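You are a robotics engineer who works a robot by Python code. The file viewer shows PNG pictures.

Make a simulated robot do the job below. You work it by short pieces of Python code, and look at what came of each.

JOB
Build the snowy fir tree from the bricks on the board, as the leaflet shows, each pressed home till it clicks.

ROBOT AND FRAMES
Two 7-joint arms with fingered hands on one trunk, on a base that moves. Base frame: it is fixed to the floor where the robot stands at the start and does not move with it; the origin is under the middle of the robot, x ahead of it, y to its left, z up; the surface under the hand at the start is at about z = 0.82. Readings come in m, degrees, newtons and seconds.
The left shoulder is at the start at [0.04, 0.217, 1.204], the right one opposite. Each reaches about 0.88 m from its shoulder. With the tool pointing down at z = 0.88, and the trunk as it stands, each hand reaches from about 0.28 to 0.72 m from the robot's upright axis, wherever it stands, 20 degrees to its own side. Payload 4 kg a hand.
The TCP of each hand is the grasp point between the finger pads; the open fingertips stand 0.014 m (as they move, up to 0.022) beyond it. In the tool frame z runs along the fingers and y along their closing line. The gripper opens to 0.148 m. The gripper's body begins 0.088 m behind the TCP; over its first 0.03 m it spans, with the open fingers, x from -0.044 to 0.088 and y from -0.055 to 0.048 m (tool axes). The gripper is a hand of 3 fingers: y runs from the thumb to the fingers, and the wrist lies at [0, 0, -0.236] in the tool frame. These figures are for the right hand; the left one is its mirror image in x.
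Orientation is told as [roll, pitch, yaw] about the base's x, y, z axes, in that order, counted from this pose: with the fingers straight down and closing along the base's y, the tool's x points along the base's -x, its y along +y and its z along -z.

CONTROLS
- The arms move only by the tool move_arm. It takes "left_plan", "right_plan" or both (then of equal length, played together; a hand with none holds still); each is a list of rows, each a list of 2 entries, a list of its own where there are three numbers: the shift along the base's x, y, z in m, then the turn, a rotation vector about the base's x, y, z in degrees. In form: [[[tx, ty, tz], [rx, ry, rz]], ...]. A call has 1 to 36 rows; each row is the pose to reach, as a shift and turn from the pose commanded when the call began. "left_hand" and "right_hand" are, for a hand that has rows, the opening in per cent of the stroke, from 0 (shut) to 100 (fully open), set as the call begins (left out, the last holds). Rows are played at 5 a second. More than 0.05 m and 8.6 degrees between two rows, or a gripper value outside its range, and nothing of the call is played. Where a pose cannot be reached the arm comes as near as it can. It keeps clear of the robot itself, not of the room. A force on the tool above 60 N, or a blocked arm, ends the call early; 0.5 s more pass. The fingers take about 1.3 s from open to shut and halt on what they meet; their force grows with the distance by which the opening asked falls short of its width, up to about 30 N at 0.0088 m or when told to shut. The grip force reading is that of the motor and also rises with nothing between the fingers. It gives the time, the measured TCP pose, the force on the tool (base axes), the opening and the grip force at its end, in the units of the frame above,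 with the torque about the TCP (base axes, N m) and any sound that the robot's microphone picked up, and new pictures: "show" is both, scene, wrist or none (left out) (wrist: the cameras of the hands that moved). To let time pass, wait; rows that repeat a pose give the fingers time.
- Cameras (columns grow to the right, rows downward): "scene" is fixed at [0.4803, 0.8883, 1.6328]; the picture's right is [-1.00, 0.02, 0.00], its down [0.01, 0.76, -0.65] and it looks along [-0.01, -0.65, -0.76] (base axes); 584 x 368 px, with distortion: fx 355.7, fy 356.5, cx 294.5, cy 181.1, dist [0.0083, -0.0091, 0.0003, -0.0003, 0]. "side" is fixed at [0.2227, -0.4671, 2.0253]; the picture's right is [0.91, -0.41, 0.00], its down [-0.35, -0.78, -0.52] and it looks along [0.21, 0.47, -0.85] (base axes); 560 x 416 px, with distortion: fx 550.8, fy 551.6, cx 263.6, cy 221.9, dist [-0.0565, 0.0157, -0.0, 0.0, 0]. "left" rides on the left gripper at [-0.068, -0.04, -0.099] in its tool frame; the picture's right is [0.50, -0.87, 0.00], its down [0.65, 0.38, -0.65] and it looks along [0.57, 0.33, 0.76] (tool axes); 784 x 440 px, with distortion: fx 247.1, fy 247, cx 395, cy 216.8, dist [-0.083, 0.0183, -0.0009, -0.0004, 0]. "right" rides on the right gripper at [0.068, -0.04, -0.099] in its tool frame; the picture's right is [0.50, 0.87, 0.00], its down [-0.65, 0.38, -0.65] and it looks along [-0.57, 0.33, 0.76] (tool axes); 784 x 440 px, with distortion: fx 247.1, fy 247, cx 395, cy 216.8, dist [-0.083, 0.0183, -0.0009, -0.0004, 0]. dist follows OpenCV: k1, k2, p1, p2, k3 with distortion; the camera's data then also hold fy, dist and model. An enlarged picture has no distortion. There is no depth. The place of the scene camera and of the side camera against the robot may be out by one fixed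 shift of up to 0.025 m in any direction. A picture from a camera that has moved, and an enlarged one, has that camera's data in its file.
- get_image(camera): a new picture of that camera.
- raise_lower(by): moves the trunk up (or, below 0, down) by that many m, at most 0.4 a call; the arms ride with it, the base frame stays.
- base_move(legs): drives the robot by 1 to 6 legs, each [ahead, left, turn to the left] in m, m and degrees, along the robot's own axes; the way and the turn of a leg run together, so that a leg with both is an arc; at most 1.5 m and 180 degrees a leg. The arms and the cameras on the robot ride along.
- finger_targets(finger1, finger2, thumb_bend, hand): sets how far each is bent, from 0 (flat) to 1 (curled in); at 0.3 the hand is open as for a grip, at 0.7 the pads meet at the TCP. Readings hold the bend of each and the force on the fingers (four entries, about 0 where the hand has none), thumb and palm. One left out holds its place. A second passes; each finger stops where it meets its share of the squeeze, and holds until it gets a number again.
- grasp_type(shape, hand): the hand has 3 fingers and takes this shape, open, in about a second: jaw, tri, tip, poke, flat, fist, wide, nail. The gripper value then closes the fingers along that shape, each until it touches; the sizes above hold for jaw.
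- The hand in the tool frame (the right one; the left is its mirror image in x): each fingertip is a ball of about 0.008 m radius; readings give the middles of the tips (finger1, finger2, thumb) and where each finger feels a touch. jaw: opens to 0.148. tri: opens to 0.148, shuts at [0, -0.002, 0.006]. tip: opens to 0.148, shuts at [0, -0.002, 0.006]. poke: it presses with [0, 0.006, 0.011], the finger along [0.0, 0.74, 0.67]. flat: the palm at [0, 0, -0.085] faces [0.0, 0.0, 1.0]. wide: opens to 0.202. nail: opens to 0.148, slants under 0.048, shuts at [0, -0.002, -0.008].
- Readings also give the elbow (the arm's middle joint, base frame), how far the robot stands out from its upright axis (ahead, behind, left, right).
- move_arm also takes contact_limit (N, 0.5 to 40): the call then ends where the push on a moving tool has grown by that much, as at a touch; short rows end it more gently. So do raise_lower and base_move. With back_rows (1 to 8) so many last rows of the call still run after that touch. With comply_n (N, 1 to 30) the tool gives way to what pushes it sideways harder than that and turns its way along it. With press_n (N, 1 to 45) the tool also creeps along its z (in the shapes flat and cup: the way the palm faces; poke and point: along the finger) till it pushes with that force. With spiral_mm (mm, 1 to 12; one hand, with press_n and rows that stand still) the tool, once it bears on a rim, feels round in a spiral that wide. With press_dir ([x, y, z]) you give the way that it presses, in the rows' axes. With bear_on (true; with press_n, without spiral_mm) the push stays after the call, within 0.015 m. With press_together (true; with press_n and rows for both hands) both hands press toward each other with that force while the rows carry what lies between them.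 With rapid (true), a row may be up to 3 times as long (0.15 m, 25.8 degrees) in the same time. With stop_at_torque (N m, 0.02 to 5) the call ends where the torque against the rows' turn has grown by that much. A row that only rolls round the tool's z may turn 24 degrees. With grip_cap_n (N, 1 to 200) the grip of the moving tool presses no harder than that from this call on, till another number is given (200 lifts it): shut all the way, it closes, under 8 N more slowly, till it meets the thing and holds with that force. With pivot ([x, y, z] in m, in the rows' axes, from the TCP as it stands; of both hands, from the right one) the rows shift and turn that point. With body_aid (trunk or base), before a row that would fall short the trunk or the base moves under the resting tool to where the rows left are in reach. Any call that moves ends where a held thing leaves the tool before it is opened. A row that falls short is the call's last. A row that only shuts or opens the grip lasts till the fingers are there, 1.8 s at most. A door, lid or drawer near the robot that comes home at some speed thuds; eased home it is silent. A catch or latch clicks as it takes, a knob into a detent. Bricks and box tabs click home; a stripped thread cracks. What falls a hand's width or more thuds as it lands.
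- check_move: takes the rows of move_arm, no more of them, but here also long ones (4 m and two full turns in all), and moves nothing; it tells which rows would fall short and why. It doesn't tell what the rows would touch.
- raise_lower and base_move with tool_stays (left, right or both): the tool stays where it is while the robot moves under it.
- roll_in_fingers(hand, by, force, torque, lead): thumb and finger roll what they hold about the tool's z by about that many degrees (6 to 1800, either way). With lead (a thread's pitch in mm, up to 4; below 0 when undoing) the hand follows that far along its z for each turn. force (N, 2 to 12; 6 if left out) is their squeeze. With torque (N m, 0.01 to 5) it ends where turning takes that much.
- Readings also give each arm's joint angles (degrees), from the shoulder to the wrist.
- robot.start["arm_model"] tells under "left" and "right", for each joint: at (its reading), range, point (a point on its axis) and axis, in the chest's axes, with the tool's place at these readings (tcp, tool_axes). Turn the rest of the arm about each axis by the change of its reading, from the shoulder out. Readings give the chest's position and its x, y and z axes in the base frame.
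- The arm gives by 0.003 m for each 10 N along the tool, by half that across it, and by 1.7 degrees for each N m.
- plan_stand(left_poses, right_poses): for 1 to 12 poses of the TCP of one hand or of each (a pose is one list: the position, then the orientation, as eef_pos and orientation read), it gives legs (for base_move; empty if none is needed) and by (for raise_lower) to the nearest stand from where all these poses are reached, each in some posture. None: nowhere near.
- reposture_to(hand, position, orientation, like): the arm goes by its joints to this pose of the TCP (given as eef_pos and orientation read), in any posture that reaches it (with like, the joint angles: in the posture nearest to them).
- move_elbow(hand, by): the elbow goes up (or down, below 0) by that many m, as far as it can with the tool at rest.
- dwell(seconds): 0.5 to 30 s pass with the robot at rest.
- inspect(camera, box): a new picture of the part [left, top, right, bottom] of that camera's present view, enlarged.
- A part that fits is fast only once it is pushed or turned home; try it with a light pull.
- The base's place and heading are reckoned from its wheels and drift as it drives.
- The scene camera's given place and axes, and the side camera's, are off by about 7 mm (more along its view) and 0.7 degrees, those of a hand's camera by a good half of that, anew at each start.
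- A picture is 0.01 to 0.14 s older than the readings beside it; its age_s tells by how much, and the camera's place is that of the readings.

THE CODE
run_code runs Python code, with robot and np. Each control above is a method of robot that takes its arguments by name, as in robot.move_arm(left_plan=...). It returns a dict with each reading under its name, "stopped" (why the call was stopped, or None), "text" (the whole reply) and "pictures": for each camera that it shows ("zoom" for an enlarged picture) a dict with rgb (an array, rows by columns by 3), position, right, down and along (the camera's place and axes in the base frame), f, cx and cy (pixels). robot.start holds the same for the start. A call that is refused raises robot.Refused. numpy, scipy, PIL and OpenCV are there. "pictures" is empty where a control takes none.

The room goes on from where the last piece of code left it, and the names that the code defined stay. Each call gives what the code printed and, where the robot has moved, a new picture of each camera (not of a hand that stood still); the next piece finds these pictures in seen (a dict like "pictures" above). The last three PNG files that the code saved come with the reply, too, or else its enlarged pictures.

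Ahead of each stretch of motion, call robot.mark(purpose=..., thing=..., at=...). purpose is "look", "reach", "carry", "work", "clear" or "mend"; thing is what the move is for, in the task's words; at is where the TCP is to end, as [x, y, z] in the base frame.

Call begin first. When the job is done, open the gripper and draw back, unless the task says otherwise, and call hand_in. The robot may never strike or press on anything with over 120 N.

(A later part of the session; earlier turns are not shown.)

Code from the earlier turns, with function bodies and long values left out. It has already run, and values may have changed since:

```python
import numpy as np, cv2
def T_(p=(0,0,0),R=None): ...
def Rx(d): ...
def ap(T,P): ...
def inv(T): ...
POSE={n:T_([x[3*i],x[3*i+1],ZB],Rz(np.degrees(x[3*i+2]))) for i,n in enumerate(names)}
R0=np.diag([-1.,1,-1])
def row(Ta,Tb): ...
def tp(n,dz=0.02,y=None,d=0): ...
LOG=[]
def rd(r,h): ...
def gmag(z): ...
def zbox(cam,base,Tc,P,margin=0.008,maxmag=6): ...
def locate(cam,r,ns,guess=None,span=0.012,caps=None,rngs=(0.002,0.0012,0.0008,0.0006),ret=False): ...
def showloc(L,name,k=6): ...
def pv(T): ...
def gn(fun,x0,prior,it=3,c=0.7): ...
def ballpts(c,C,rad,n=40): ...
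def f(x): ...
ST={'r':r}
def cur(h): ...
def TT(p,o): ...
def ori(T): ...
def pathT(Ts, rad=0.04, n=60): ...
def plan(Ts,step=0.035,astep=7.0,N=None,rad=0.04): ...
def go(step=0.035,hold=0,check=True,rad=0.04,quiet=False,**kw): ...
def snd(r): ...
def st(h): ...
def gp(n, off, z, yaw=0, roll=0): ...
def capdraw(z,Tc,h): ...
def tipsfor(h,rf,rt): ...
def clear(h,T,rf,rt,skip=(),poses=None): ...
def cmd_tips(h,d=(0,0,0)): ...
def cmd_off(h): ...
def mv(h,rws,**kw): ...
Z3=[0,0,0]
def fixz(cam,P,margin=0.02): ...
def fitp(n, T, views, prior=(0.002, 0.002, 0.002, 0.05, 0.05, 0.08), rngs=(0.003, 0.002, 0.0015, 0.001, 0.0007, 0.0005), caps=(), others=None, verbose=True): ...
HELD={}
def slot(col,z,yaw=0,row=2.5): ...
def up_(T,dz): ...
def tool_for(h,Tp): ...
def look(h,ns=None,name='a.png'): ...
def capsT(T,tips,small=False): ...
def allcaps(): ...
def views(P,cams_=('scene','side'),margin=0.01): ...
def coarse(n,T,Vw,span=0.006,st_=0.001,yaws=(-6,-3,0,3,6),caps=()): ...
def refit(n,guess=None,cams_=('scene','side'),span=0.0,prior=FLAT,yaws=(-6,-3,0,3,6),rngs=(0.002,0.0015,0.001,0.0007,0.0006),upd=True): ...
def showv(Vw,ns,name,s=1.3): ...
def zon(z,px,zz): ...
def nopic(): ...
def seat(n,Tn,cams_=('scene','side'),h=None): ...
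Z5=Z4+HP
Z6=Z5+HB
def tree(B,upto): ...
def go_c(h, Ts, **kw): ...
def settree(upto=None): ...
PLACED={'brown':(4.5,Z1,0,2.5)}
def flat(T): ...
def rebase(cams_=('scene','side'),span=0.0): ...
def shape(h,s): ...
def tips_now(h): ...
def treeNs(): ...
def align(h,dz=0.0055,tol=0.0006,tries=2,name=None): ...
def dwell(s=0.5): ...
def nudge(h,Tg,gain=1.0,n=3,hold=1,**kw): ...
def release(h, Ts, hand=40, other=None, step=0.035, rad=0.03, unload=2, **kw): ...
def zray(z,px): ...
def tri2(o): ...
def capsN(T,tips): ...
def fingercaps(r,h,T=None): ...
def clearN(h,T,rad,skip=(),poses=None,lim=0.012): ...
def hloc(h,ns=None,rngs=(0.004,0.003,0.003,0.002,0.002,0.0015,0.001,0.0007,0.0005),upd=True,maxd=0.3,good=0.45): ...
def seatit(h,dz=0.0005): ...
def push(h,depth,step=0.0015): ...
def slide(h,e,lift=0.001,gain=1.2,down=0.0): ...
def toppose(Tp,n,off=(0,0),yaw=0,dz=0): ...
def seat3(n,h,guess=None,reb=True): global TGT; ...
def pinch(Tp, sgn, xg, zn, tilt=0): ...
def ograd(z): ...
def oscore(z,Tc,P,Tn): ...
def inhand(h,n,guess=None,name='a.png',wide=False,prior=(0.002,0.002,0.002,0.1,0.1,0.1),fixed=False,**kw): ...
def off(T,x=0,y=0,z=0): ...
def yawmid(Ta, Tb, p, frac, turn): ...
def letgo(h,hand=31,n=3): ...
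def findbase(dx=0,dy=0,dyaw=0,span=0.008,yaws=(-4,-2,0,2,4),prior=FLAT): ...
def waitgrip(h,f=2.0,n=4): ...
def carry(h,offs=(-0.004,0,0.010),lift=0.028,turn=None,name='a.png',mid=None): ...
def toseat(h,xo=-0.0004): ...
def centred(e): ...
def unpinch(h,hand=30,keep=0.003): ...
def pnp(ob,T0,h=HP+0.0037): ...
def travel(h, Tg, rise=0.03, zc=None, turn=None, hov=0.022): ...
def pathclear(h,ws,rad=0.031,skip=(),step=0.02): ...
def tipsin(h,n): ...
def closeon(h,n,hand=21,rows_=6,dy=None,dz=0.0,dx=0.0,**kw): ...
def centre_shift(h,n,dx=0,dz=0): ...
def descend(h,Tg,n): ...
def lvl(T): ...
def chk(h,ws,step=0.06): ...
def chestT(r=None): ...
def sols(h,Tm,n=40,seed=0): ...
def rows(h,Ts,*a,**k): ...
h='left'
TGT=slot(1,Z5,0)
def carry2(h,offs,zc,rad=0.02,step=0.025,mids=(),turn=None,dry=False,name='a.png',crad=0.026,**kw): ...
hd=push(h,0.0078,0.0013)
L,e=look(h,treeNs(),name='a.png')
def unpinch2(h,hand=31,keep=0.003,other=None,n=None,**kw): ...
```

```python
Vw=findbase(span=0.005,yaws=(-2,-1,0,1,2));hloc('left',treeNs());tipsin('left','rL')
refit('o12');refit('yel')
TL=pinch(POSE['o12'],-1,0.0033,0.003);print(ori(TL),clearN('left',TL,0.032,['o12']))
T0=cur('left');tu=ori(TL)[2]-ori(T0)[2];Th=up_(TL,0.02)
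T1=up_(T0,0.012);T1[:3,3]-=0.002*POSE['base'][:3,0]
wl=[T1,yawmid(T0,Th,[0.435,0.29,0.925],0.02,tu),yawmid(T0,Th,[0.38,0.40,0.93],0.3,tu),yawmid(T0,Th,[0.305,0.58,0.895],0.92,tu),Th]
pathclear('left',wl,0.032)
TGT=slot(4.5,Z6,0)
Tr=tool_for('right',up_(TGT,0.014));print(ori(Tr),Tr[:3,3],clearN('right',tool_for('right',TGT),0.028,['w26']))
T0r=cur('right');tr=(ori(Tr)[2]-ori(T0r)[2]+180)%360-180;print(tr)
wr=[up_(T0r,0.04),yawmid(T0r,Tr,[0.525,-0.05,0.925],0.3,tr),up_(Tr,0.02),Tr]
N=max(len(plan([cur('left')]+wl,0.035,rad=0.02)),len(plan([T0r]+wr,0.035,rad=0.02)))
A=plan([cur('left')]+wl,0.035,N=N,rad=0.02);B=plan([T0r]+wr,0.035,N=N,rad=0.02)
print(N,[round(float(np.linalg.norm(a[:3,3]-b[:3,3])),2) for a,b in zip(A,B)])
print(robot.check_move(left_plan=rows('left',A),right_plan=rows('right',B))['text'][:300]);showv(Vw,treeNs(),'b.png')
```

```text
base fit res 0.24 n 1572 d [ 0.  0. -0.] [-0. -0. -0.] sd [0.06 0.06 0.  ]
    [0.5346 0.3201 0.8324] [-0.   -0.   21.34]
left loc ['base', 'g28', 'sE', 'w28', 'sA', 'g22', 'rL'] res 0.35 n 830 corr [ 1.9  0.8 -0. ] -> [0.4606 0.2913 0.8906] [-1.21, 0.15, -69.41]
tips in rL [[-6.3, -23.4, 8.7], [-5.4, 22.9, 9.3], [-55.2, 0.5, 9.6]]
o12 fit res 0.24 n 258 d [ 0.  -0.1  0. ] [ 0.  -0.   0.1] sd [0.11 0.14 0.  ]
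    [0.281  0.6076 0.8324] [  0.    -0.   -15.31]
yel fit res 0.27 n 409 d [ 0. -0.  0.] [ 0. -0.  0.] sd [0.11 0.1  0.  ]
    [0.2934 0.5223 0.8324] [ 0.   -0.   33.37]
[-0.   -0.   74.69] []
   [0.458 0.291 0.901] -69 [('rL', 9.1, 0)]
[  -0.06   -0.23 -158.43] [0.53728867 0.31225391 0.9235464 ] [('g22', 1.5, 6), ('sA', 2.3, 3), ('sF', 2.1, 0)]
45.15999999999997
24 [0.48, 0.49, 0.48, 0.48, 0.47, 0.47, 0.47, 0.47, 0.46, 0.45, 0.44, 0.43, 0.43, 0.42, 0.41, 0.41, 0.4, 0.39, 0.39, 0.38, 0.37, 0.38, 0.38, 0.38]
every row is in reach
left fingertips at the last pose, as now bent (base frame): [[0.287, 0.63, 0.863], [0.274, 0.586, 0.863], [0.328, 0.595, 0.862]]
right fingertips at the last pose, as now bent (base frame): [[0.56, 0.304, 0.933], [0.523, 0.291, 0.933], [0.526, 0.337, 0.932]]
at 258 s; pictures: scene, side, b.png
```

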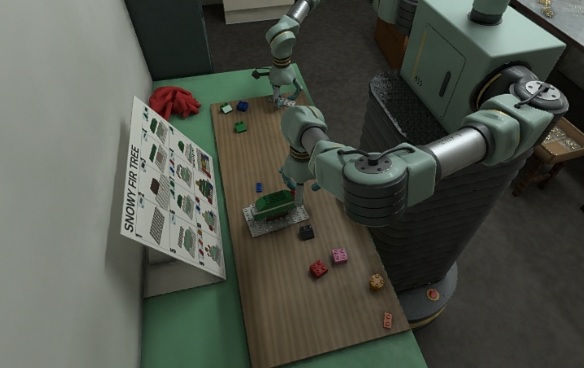

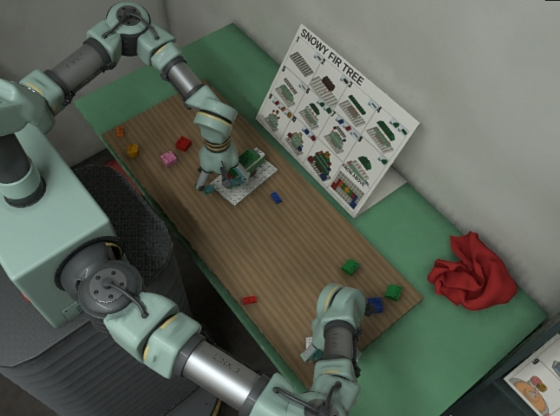

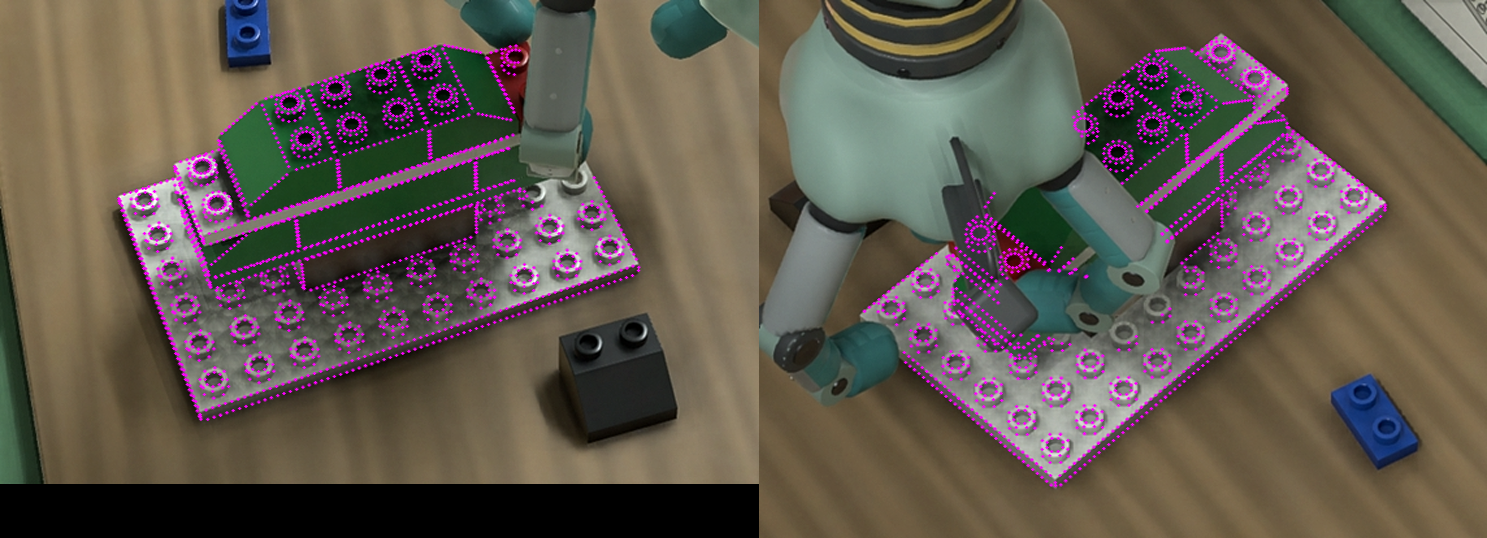

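```python
robot.mark(purpose='carry',thing='white 2x6 plate',at=list(map(float,tool_for('right',TGT)[:3,3])))
r=go(left=wl,right=wr,rad=0.02,hold=1)
h='right';rebase();TGT=slot(4.5,Z6,0)
L,e=look(h,treeNs(),name='a.png')
```

```text
left t 264.5 map [0.2981 0.6031 0.8541] [ 0.05  0.11 74.59] F [0.4, 0.1, -0.1] M [0.01, -0.03, 0.0] w 0.0491 gf 0.1 stop None
  bend [0.6, 0.61, 0.49] tips [[-28.2, 15.2, -7.4], [28.3, 15.9, -7.1], [0.1, -32.0, -8.3]] ff [0.0, 0.0, 0.0, 0.0, 0.0, 0.0] q [78.0, 77.0, -99.0, 123.0, -130.0, 89.0, -8.0]
  err ([0.7, -0.1, -0.3], [-0.09, 0.08, -0.1])
right t 264.5 map [0.5403 0.3125 0.9226] [  -0.19   -0.21 -158.69] F [-0.4, -0.2, -0.1] M [0.02, -0.04, 0.03] w 0.0327 gf 0.6 stop None
  bend [0.68, 0.68, 0.52] tips [[18.1, 11.8, -9.1], [-18.3, 13.0, -9.2], [-0.2, -27.9, -6.6]] ff [6.4, 5.9, 0.0, 0.1, 2.3, 0.0] q [95.0, 3.0, -105.0, 80.0, -110.0, 91.0, -49.0]
  err ([3.1, 0.2, -0.9], [0.13, 0.03, -0.26])
  >> right_touch [[0.0194, 0.0082, -0.0019], [-0.0178, 0.0076, -0.0025], [-0.0002, -0.0236, -0.0003]]
base fit res 0.2 n 1179 d [-0.   0.1 -0. ] [-0. -0.  0.] sd [0.07 0.07 0.  ]
    [0.5345 0.3202 0.8324] [-0.   -0.   21.35]
right loc ['base', 'brown', 'g28', 'g24', 'sB', 'w28', 'sF'] res 0.33 n 958 corr [-0.5 -0.9  0.1] -> [0.5399 0.3116 0.9227] [-0.1, -0.12, -158.67]
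  held w26 res 0.24 inl 458 / 533 tool [-0.6 -7.2 -3. ] [ -3.5  -0.7 179.9] map [0.5378 0.3185 0.9198] [-3.4 -0.5 21.2]
  vs target ([2.5, -2.8, 10.6], [-3.42, -0.52, -0.13])
at 265 s; pictures: scene, right, left, side, a.png
```

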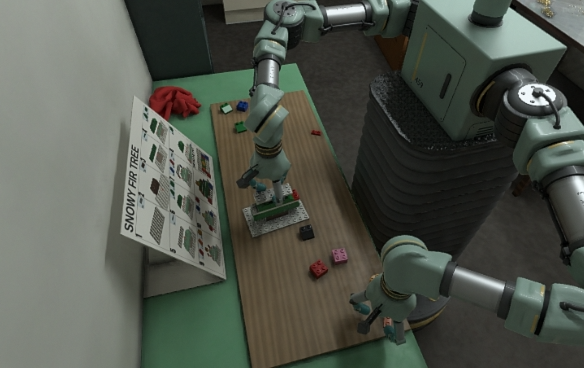

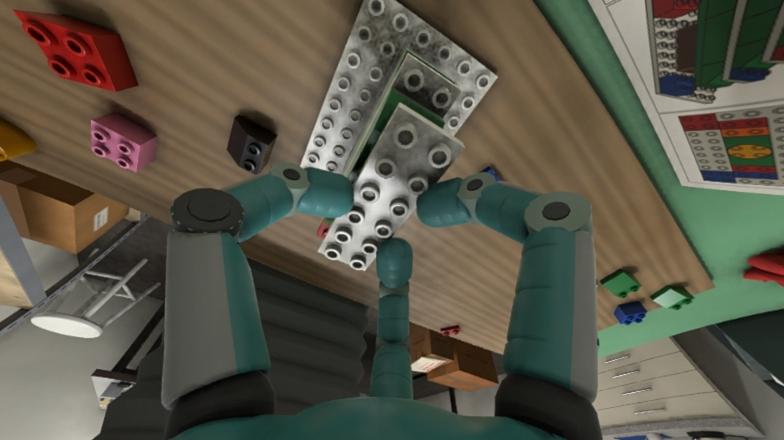

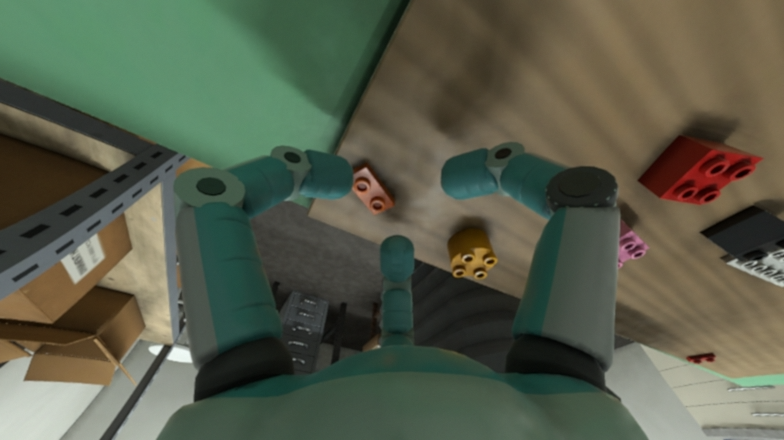

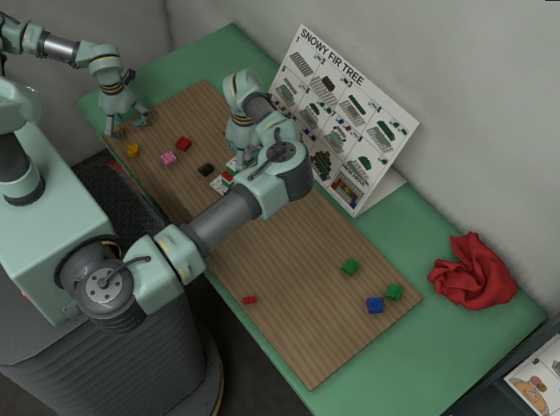

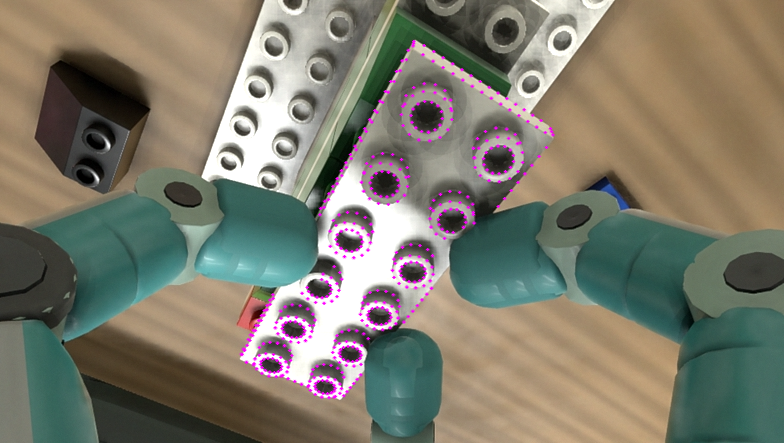

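```python
r=nudge(h,tool_for(h,off(TGT,0,0,0.0062)),1.0,n=4,hold=1)
L,e=look(h,treeNs(),name=None)
if np.hypot(e[0,3],e[1,3])<0.0018:
    e=seatit(h,0.002);print(centred(e))
nopic()
```

```text
nudge [-3.2  1.6 -4.8] [3.   1.72 0.12] F [-0.5, 0.0, -0.5] ff [6.3, 6.0, 0.0, 0.1, 2.3, 0.1] None None
right loc ['base', 'brown', 'g28', 'sB', 'w28', 'sF'] res 0.38 n 940 corr [ 0.3 -0.3  0.4] -> [0.535  0.3113 0.9182] [-3.28, -0.74, -158.31]
  held w26 res 0.26 inl 452 / 533 tool [-0.6 -7.2 -3. ] [ -3.6  -0.6 179.9] map [0.5328 0.3184 0.9156] [-0.3  0.1 21.6]
  vs target ([-2.3, -1.0, 6.4], [-0.28, 0.11, 0.22])
at 266 s; pictures: scene, right, side, n.png
```

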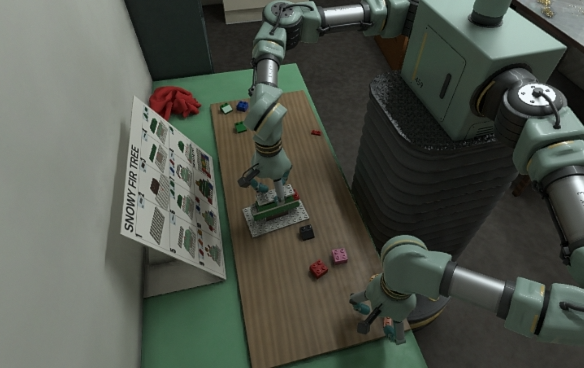

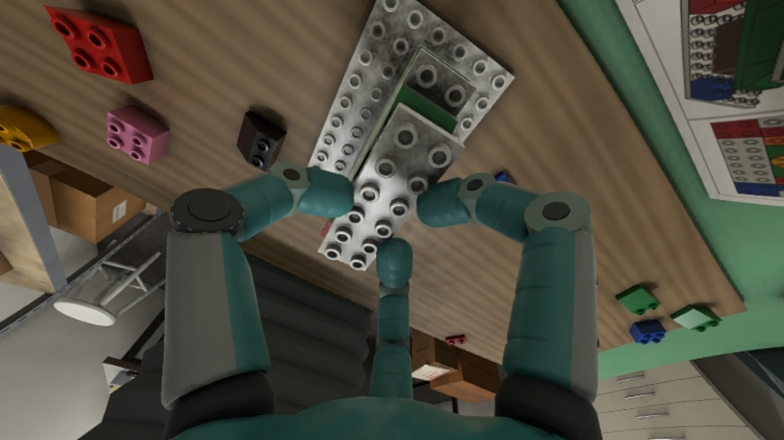

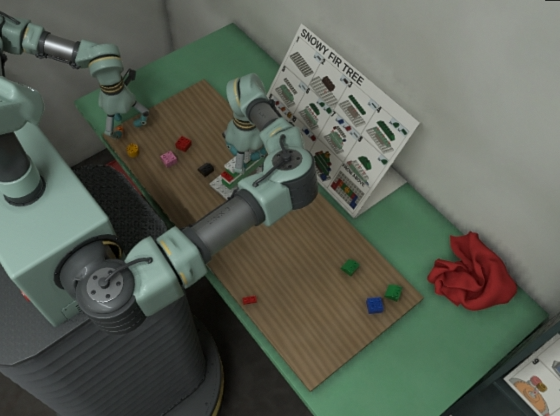

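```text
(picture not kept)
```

```python
a,b=rows(h,[tool_for(h,up_(TGT,0.002))])[0];a=np.array(a);b=np.array(b)
r=mv(h,[(a*[.6,.6,0.05],b*.6),(a*[1,1,.15],b),(a*[1,1,.35],b),(a*[1,1,.7],b),(a,b),(a,b)])
L,e=look(h,treeNs(),name=None);print(centred(e));nopic()
```

```text
right t 266.9 map [0.537  0.3136 0.9167] [  -3.78   -0.54 -158.31] F [0.8, 0.1, 3.2] M [0.0, -0.03, 0.01] w 0.0328 gf 0.8 stop None
  bend [0.68, 0.68, 0.52] tips [[18.1, 11.8, -9.1], [-18.3, 13.0, -9.2], [-0.2, -27.9, -6.6]] ff [5.9, 5.7, 0.1, 0.0, 2.6, 0.0] q [93.0, 5.0, -103.0, 81.0, -109.0, 88.0, -48.0]
  >> right_touch [[0.0184, 0.0075, -0.0033], [-0.0178, 0.0086, -0.0016], [-0.0006, -0.024, 0.0002]]
right loc ['base', 'brown', 'g28', 'sB', 'w28', 'sF'] res 0.35 n 929 corr [-0.7  0.6 -0.7] -> [0.5363 0.3141 0.9159] [-3.79, -0.57, -158.3]
  held w26 res 0.24 inl 456 / 533 tool [-0.6 -7.3 -3. ] [ -3.8  -0.6 180. ] map [0.534  0.3213 0.9134] [ 0.  -0.1 21.7]
  vs target ([-0.0, 1.2, 4.3], [0.02, -0.06, 0.31])
False
at 267 s; pictures: scene, side, n.png
```

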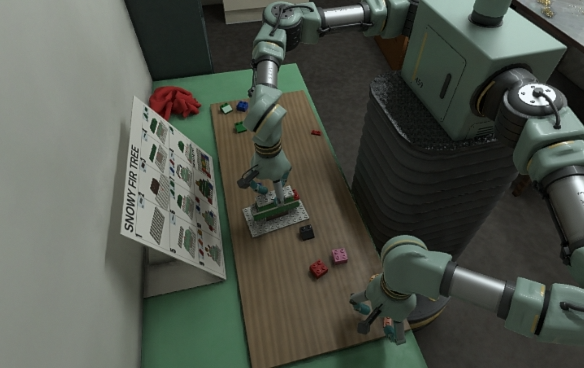

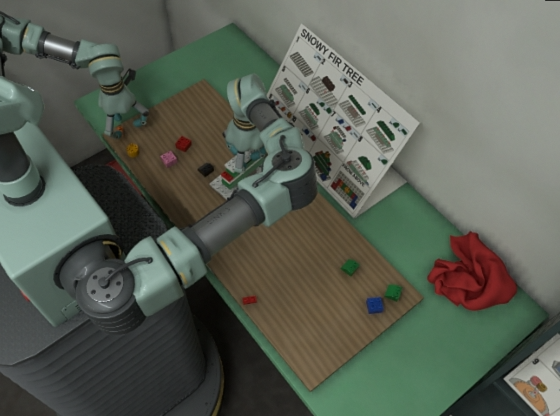

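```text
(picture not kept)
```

```python
e=slide(h,e,lift=0.0012,gain=1.1);print(centred(e));nopic()
```

```text
slide [ 0.5 -1.2 -0. ] F [0.1, 1.4, 4.0] ff [5.6, 5.5, 0.0, 0.0, 2.9, 0.0] None None
right loc ['base', 'brown', 'g28', 'sB', 'w28', 'sF'] res 0.37 n 905 corr [-0.1 -0.1  0. ] -> [0.5363 0.314  0.9158] [-3.78, -0.57, -158.3]
  held w26 res 0.25 inl 461 / 537 tool [-0.6 -7.4 -2.9] [  -4.    -0.6 -180. ] map [0.534  0.3213 0.9134] [-0.2 -0.1 21.7]
  vs target ([-0.0, 1.2, 4.2], [-0.17, -0.05, 0.35])
False
at 268 s; pictures: scene, side, n.png
```

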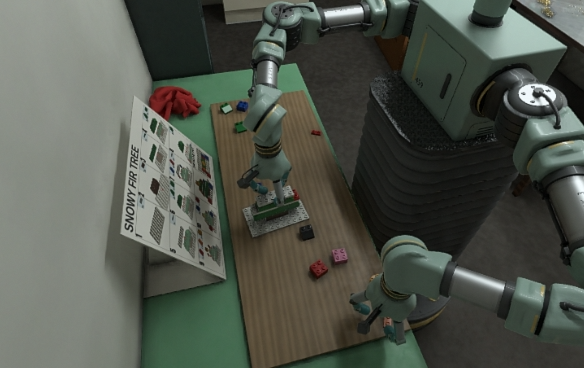

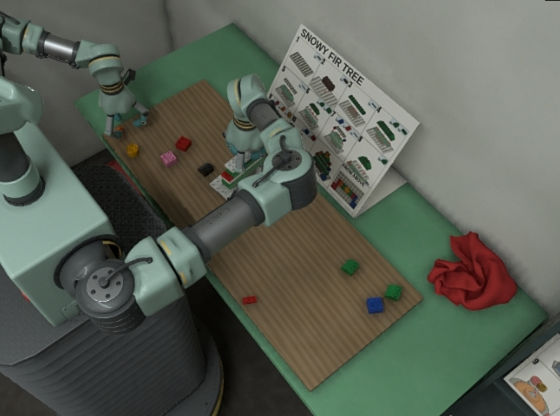

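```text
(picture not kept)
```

```python
print(cmd_off(h).mean(0))
e=slide(h,e,lift=0.0022,gain=0.35);print(centred(e));nopic()
```

```text
[-1.03333333 -1.26666667 -2.56666667]
slide [ 0.2 -0.4 -0. ] F [-0.2, 1.8, 2.3] ff [5.9, 6.4, 0.1, 0.0, 3.1, 0.0] None None
right loc ['base', 'brown', 'g28', 'sB', 'w28', 'sF'] res 0.36 n 936 corr [-0.1  1.4  0.1] -> [0.5367 0.3127 0.9152] [-3.77, -0.56, -158.38]
  held w26 res 0.24 inl 458 / 535 tool [-0.7 -7.5 -3. ] [ -3.5  -0.6 179.8] map [0.5345 0.3201 0.9128] [ 0.3 -0.  21.4]
  vs target ([0.0, -0.0, 3.6], [0.3, -0.01, 0.08])
True
at 269 s; pictures: scene, side, n.png
```

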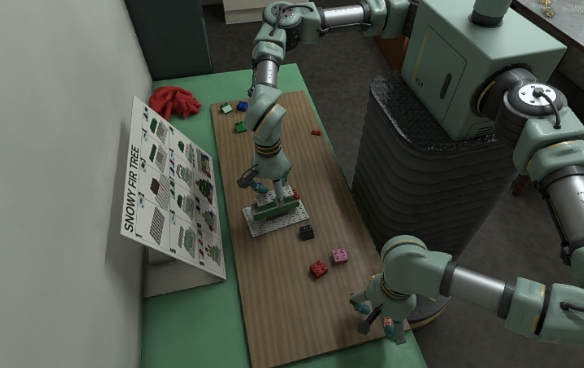

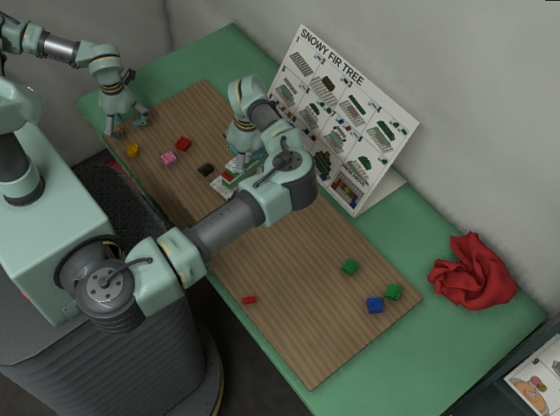

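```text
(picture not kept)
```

```python
robot.mark(purpose='work',thing='white 2x6 plate',at=list(map(float,tool_for(h,TGT)[:3,3])))
hd=push(h,0.0027,0.0009)
L,e=look(h,treeNs(),name='a.png');print(cmd_off(h).mean(0))
```

```text
right t 269.6 map [0.5367 0.3129 0.9147] [  -3.77   -0.56 -158.38] F [-1.5, -0.9, 5.9] M [0.02, 0.05, 0.06] w 0.0334 gf 0.8 stop None
  bend [0.68, 0.68, 0.52] tips [[18.1, 11.8, -9.1], [-17.5, 11.5, -8.9], [-0.5, -29.3, -8.4]] ff [6.0, 6.5, 0.1, 0.1, 4.1, 0.0] q [92.0, 6.0, -104.0, 81.0, -109.0, 88.0, -49.0]
  >> right_touch [[0.0186, 0.0069, -0.0032], [-0.0173, 0.0075, -0.0019], [0.0028, -0.0246, -0.0011]]
right loc ['base', 'brown', 'g28', 'sB', 'w28', 'sF'] res 0.37 n 939 corr [ 0.1 -0.   0.1] -> [0.5368 0.3129 0.9148] [-3.76, -0.58, -158.42]
  held w26 res 0.24 inl 457 / 533 tool [-0.6 -7.5 -2.6] [ -2.8  -0.6 179.8] map [0.5345 0.3202 0.9127] [ 0.9  0.  21.4]
  vs target ([0.1, 0.0, 3.5], [0.94, 0.04, 0.04])
[-0.86666667  1.         -4.23333333]
at 270 s; pictures: scene, side, a.png
```

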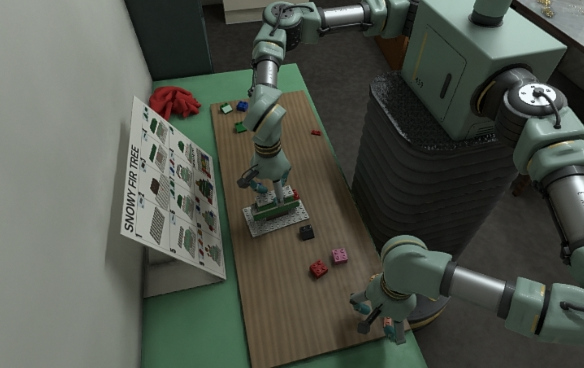

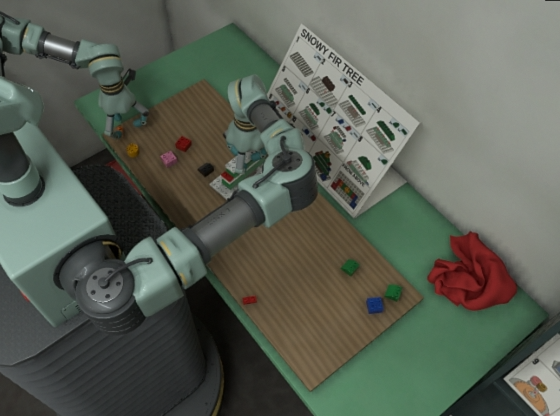

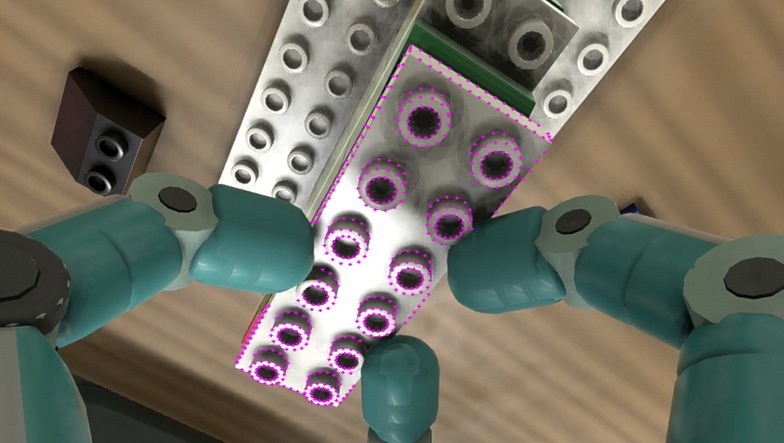

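```python
Tp=POSE['w26'].copy()
r=unpinch2(h,36,keep=0.0015,n=6)
Vw,e=seat3('w26',h,guess=Tp);tipsin(h,'w26');nopic()
```

```text
cmd off [-0.9  1.  -4.2] rows 6
right t 273.1 map [0.5367 0.3151 0.9139] [  -3.66   -0.78 -158.32] F [-0.1, 0.0, -0.6] M [0.02, 0.03, -0.04] w 0.0538 gf 0.0 stop None
  bend [0.58, 0.58, 0.46] tips [[31.7, 17.9, -5.7], [-30.8, 16.4, -5.4], [0.5, -35.8, -4.8]] ff [0.1, 0.0, 0.0, 0.0, 0.0, 0.1] q [92.0, 5.0, -104.0, 81.0, -109.0, 88.0, -49.0]
base fit res 0.61 n 1151 d [ 0.5 -0.6 -0. ] [-0.  -0.   0.4] sd [0.08 0.07 0.  ]
    [0.5351 0.3198 0.8324] [-0.   -0.   21.75]
right loc ['base', 'brown', 'g28', 'g24', 'sB', 'w28', 'sA', 'g22', 'sF'] res 0.38 n 1060 corr [-1.  -2.9 -0.2] -> [0.5357 0.3122 0.9137] [-3.65, -0.68, -158.46]
w26 fit res 0.38 n 1078 d [ 0.1 -0.5  0.9] [9.1 0.7 0. ] sd [0.08 0.06 0.11]
    [0.5353 0.3198 0.9136] [10.07  0.71 21.9 ]
  SEAT w26 ([0.1, 0.0, 4.4], [10.07, 0.72, 0.09])
tips in w26 [[29.1, -24.5, 9.1], [-33.4, -22.6, 8.5], [-1.7, 29.0, 2.1]]
at 273 s; pictures: scene, right, side, n.png
```

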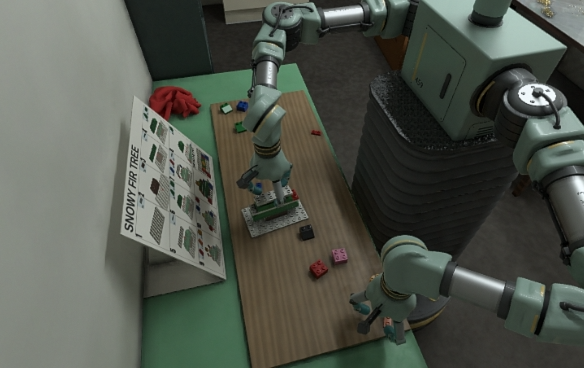

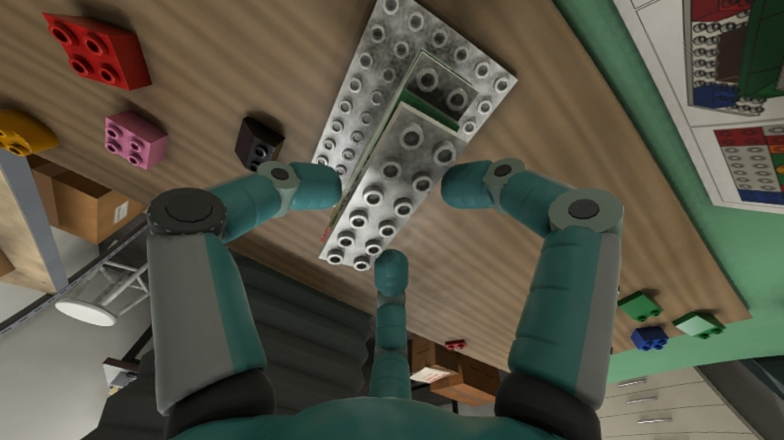

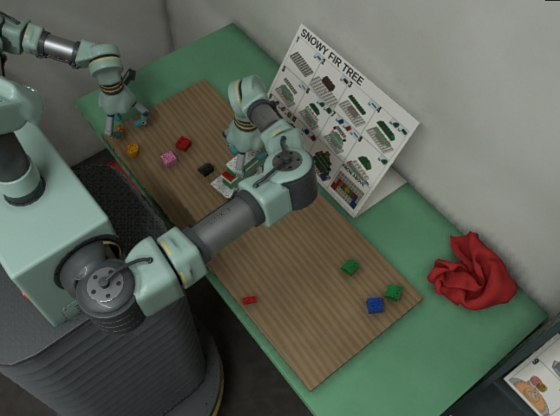

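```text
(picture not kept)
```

```python
rel=inv(POSE['base'])@POSE['w26']
Vw=findbase(span=0.005,yaws=(-2,-1,0,1,2));TGT=slot(4.5,Z6,0);POSE['w26']=POSE['base']@rel
Vw,e=seat3('w26',h,guess=POSE['w26']);tipsin(h,'w26');showv(Vw,['w26'],'b.png',1.0)
```

```text
base fit res 0.18 n 1303 d [-0.  -0.2 -0. ] [-0.  -0.   0.1] sd [0.07 0.07 0.  ]
    [0.537  0.3204 0.8324] [-0.   -0.   21.86]
base fit res 0.18 n 1307 d [-0.  0. -0.] [-0. -0.  0.] sd [0.07 0.07 0.  ]
    [0.537  0.3204 0.8324] [-0.   -0.   21.86]
right loc ['base', 'brown', 'g28', 'g24', 'sB', 'w28', 'sA', 'g22', 'sF'] res 0.38 n 1045 corr [1.9 0.6 0. ] -> [0.5376 0.3127 0.9137] [-3.66, -0.68, -158.36]
w26 fit res 0.25 n 1222 d [-0.1 -0.  -0.1] [-0.  0. -0.] sd [0.06 0.06 0.09]
    [0.5371 0.3204 0.9135] [10.05  0.76 21.99]
  SEAT w26 ([0.1, -0.0, 4.4], [10.05, 0.77, 0.06])
tips in w26 [[29.2, -24.4, 9.1], [-33.3, -22.6, 8.5], [-1.7, 29.0, 2.2]]
at 273 s; pictures: b.png
```

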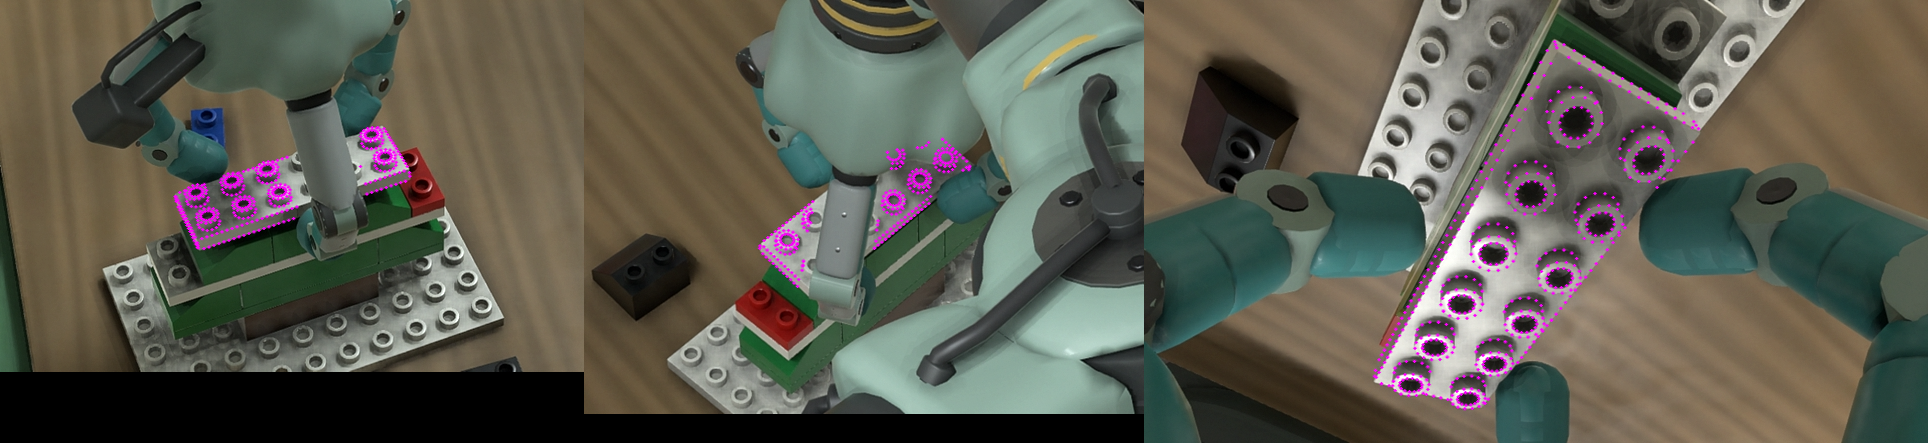

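```python
Tt=toppose(TGT,'w26',(0,0),yaw=180,dz=0.0125)
robot.mark(purpose='reach',thing='white 2x6 plate',at=list(map(float,Tt[:3,3])))
T0=cur(h);T1=up_(T0,0.004);T1[:3,3]-=TGT[:3,1]*0.0018;T2=up_(T1,0.010)
r=go(right=[T1,T2,T_([*(0.5*T2[:2,3]+0.5*Tt[:2,3]),Tt[2,3]+0.002],Tt[:3,:3])],step=0.006,rad=0.005)
Vw,e=seat3('w26',h,guess=POSE['w26']);tipsin(h,'w26');nopic()
```

```text
right t 274.6 map [0.5369 0.315  0.9325] [  -0.06    0.02 -158.46] F [0.3, -0.3, -0.2] M [0.0, 0.03, 0.0] w 0.0538 gf 0.0 stop None
  bend [0.58, 0.58, 0.46] tips [[31.7, 17.9, -5.7], [-30.8, 16.4, -5.4], [0.5, -35.8, -4.8]] ff [0.0, 0.0, 0.0, 0.0, 0.1, 0.0] q [96.0, 3.0, -105.0, 80.0, -109.0, 91.0, -49.0]
  err ([-0.8, -0.7, -0.8], [0.06, 0.0, -0.32])
base fit res 0.16 n 1099 d [ 0.  0. -0.] [-0. -0.  0.] sd [0.07 0.07 0.  ]
    [0.537  0.3204 0.8324] [-0.   -0.   21.86]
right loc ['base', 'brown', 'g28', 'g24', 'sB', 'w28', 'g22', 'sF'] res 0.4 n 1037 corr [ 0.1 -0.3  1.7] -> [0.537  0.3146 0.9342] [-0.1, 0.05, -158.34]
w26 fit res 0.27 n 1295 d [-0.  0. -0.] [ 0. -0. -0.] sd [0.06 0.06 0.08]
    [0.5371 0.3204 0.9135] [10.09  0.76 21.97]
  SEAT w26 ([0.1, -0.0, 4.4], [10.09, 0.76, 0.03])
tips in w26 [[29.0, -18.3, 30.4], [-33.5, -16.7, 28.9], [-1.9, 34.5, 19.8]]
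at 275 s; pictures: scene, right, side, n.png
```

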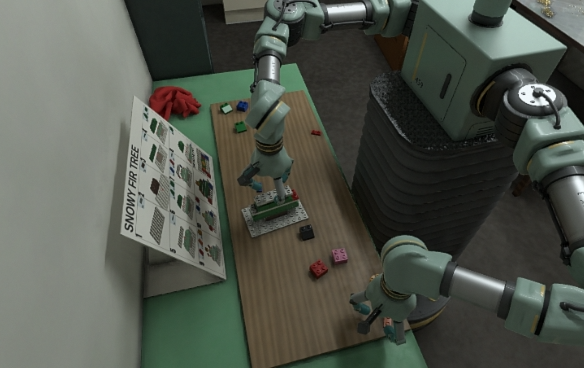

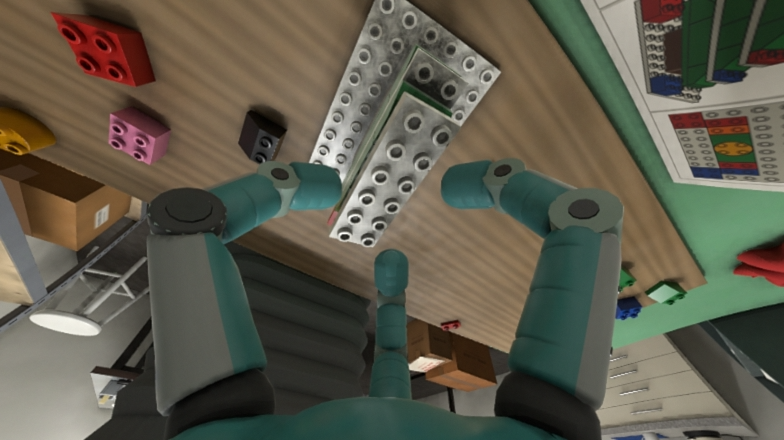

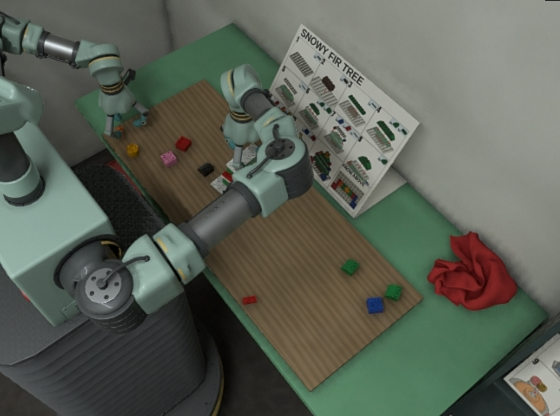

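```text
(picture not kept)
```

```python
Tt=toppose(TGT,'w26',(0,0.0),yaw=180,dz=0.0105)
r=go(right=[up_(Tt,0.003),Tt],step=0.0018,rad=0.002,right_hand=4,hold=1,grip_cap_n=200)
hloc(h,treeNs())
T=cur(h);print('tips in tree frame',(ap(inv(TGT),ap(T,np.array(ST['r'][h+'_fingertips'])))*1e3).round(1).tolist())
print('tool in tree',pv(inv(TGT)@T@T_([0,0,0],R0.T)));nopic()
```

```text
right t 276.2 map [0.5377 0.3197 0.9298] [   0.      0.05 -158.34] F [0.3, 0.7, 0.2] M [0.01, 0.0, 0.02] w 0.0069 gf 0.1 stop None
  bend [0.74, 0.74, 0.62] tips [[7.2, 5.1, -8.7], [-9.6, 5.3, -9.1], [-0.2, -11.2, -9.1]] ff [0.0, 0.0, 0.0, 0.1, 0.0, 0.0] q [95.0, 2.0, -105.0, 78.0, -109.0, 91.0, -49.0]
  err ([0.7, -0.6, 0.5], [0.02, -0.05, -0.2])
right loc ['base', 'brown', 'g28', 'g24', 'sB', 'w28', 'g22', 'sF'] res 0.33 n 1024 corr [-0.2  1.  -1.6] -> [0.5376 0.3207 0.9282] [0.02, -0.03, -158.31]
tips in tree frame [[7.8, -5.0, 27.7], [-9.0, -5.1, 28.1], [0.5, 11.3, 28.1]]
tool in tree ([0.6, 0.1, 19.0], [0.04, 0.03, 179.83])
at 276 s; pictures: scene, right, side, n.png
```

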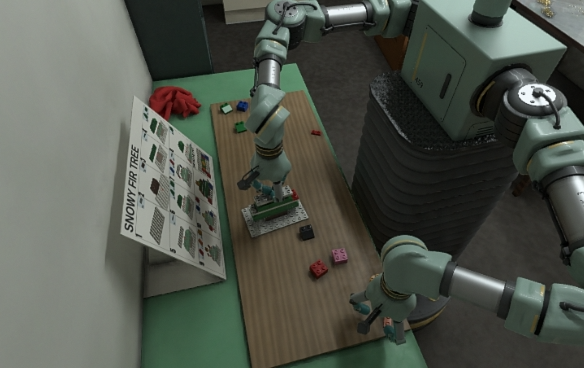

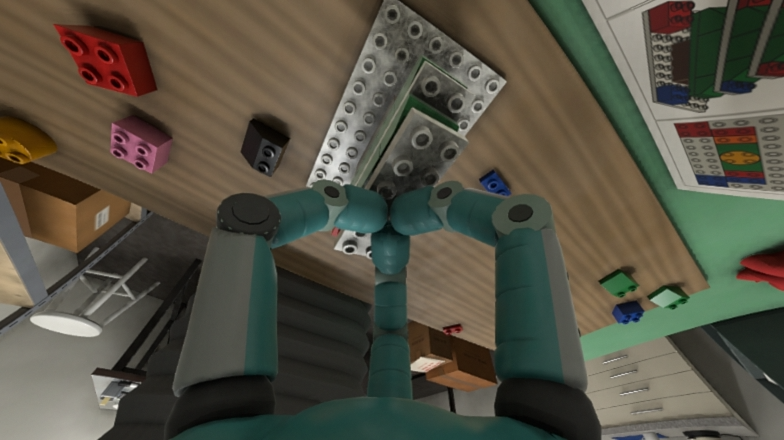

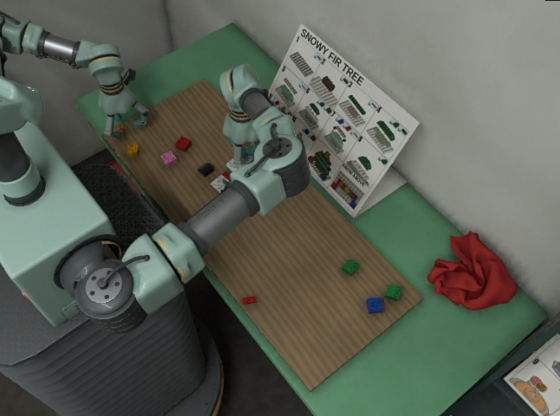

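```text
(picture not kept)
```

```python
robot.mark(purpose='work',thing='white 2x6 plate',at=list(map(float,toppose(TGT,'w26',yaw=180)[:3,3])))
hd=push(h,0.012,0.002)
Vw,e=seat3('w26',h,guess=TGT@T_([0,0,0.0032],Rx(2)))
T=cur(h);print('tool in tree',pv(inv(TGT)@T@T_([0,0,0],R0.T)),cmd_off(h).mean(0));showv(Vw,['w26'],'a.png',1.0)
```

```text
right t 277.8 map [0.5374 0.322  0.9204] [  -0.08    0.07 -158.31] F [-0.8, -0.3, 8.9] M [0.0, 0.0, 0.02] w 0.0068 gf 0.1 stop None
  bend [0.74, 0.73, 0.62] tips [[8.4, 5.3, -8.9], [-9.6, 5.3, -9.1], [-0.7, -9.2, -8.8]] ff [1.6, 3.2, 0.0, 0.0, 4.0, 0.0] q [94.0, 2.0, -105.0, 78.0, -109.0, 90.0, -49.0]
  >> right_touch [[0.0098, 0.0055, -0.0009], [-0.0102, 0.0047, -0.0009], [0.0046, -0.0071, -0.0012]]
base fit res 0.16 n 1094 d [ 0. -0. -0.] [-0. -0.  0.] sd [0.07 0.07 0.  ]
    [0.537  0.3204 0.8324] [-0.   -0.   21.87]
right loc ['base', 'brown', 'g28', 'g24', 'sB', 'w28', 'g22', 'sF'] res 0.33 n 1001 corr [ 0.4 -0.3  0.2] -> [0.5378 0.3218 0.9206] [-0.08, 0.12, -158.34]
w26 fit res 0.32 n 781 d [0.1 0.  0. ] [0.5 0.8 0.1] sd [0.07 0.08 0.12]
    [0.5371 0.3204 0.9124] [ 2.47  0.76 21.98]
  SEAT w26 ([0.0, 0.1, 3.2], [2.47, 0.76, 0.1])
tool in tree ([1.2, 1.0, 11.4], [-0.2, -0.12, 179.79]) [-0.2        -0.26666667 -4.3       ]
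at 278 s; pictures: scene, right, side, a.png
```

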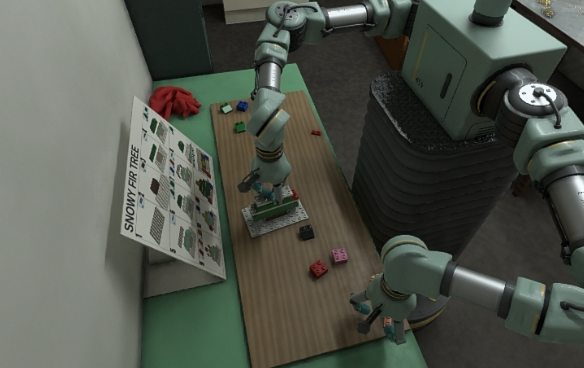

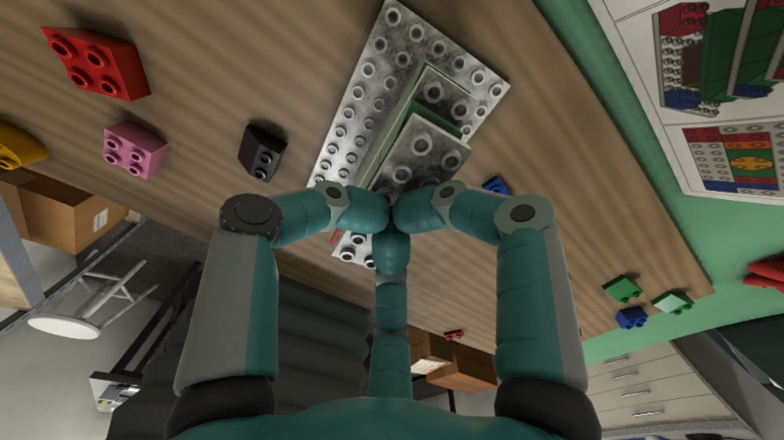

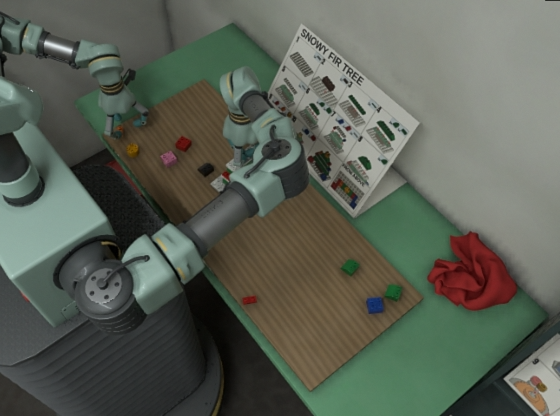

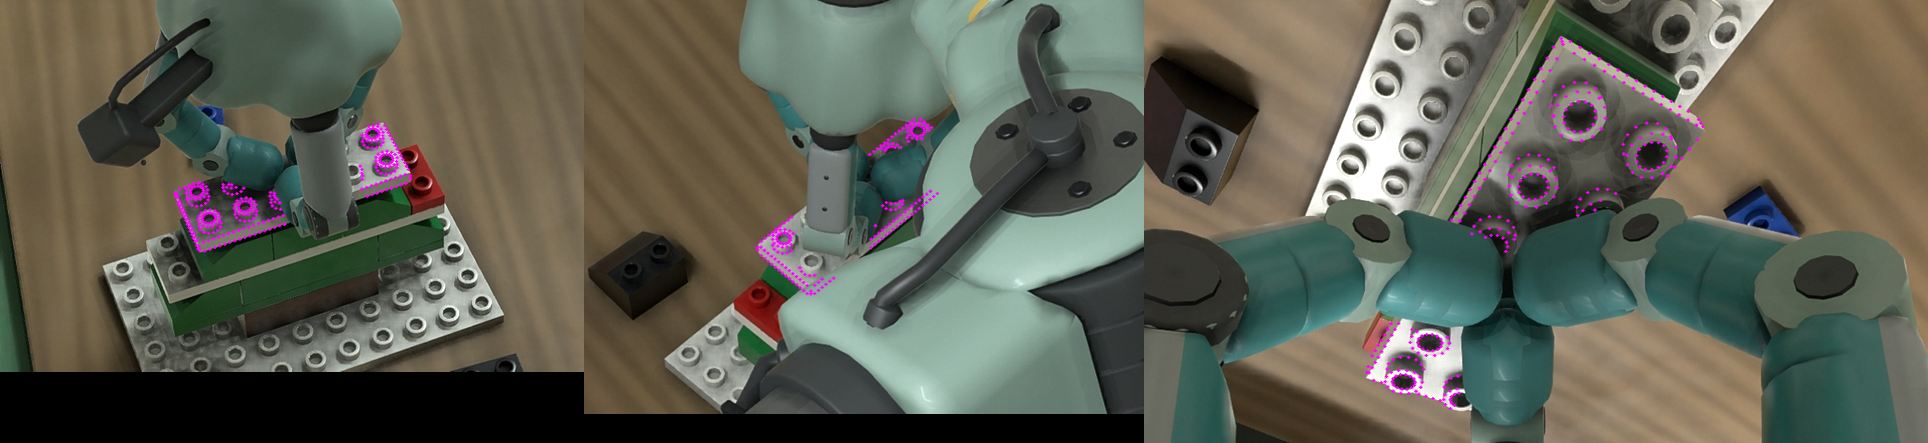

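```python
r=mv(h,[(Z3,Z3)]*7,press_n=34)
Vw,e=seat3('w26',h,guess=up_(TGT,0.0004))
T=cur(h);print('tool in tree',pv(inv(TGT)@T@T_([0,0,0],R0.T)),cmd_off(h).mean(0));nopic()
```

```text
right t 279.9 map [0.5389 0.3234 0.9169] [  -0.18    0.82 -158.34] F [-1.4, -3.1, 35.9] M [-0.02, -0.04, 0.02] w 0.0068 gf 0.0 stop None
  bend [0.74, 0.74, 0.62] tips [[8.1, 5.7, -8.6], [-7.9, 4.5, -10.0], [-0.7, -9.2, -8.8]] ff [12.5, 11.3, 0.1, 0.0, 12.4, 0.0] q [94.0, 1.0, -106.0, 77.0, -110.0, 90.0, -49.0]
  >> right_touch [[0.0078, 0.0061, -0.0021], [-0.0079, 0.0063, -0.0024], [0.0029, -0.0071, -0.0018]]
  >> heard click
base fit res 0.17 n 1086 d [ 0.1  0.  -0. ] [-0. -0.  0.] sd [0.07 0.07 0.  ]
    [0.5371 0.3204 0.8324] [-0.   -0.   21.88]
right loc ['base', 'brown', 'g28', 'g24', 'sB', 'w28', 'sF'] res 0.35 n 953 corr [-0.7 -0.6 -0.3] -> [0.5382 0.3228 0.9166] [-0.2, 0.8, -158.35]
w26 fit res 0.29 n 778 d [ 0.   0.1 -0.3] [ 0.1 -0.   0. ] sd [0.08 0.08 0.13]
    [0.5371 0.3205 0.9093] [ 0.1  -0.03 21.92]
  SEAT w26 ([0.0, 0.1, 0.1], [0.1, -0.03, 0.04])
tool in tree ([1.9, 1.7, 7.4], [-1.26, -0.32, 179.77]) [ -1.33333333  -1.2        -17.66666667]
at 280 s; pictures: scene, right, side, n.png
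```

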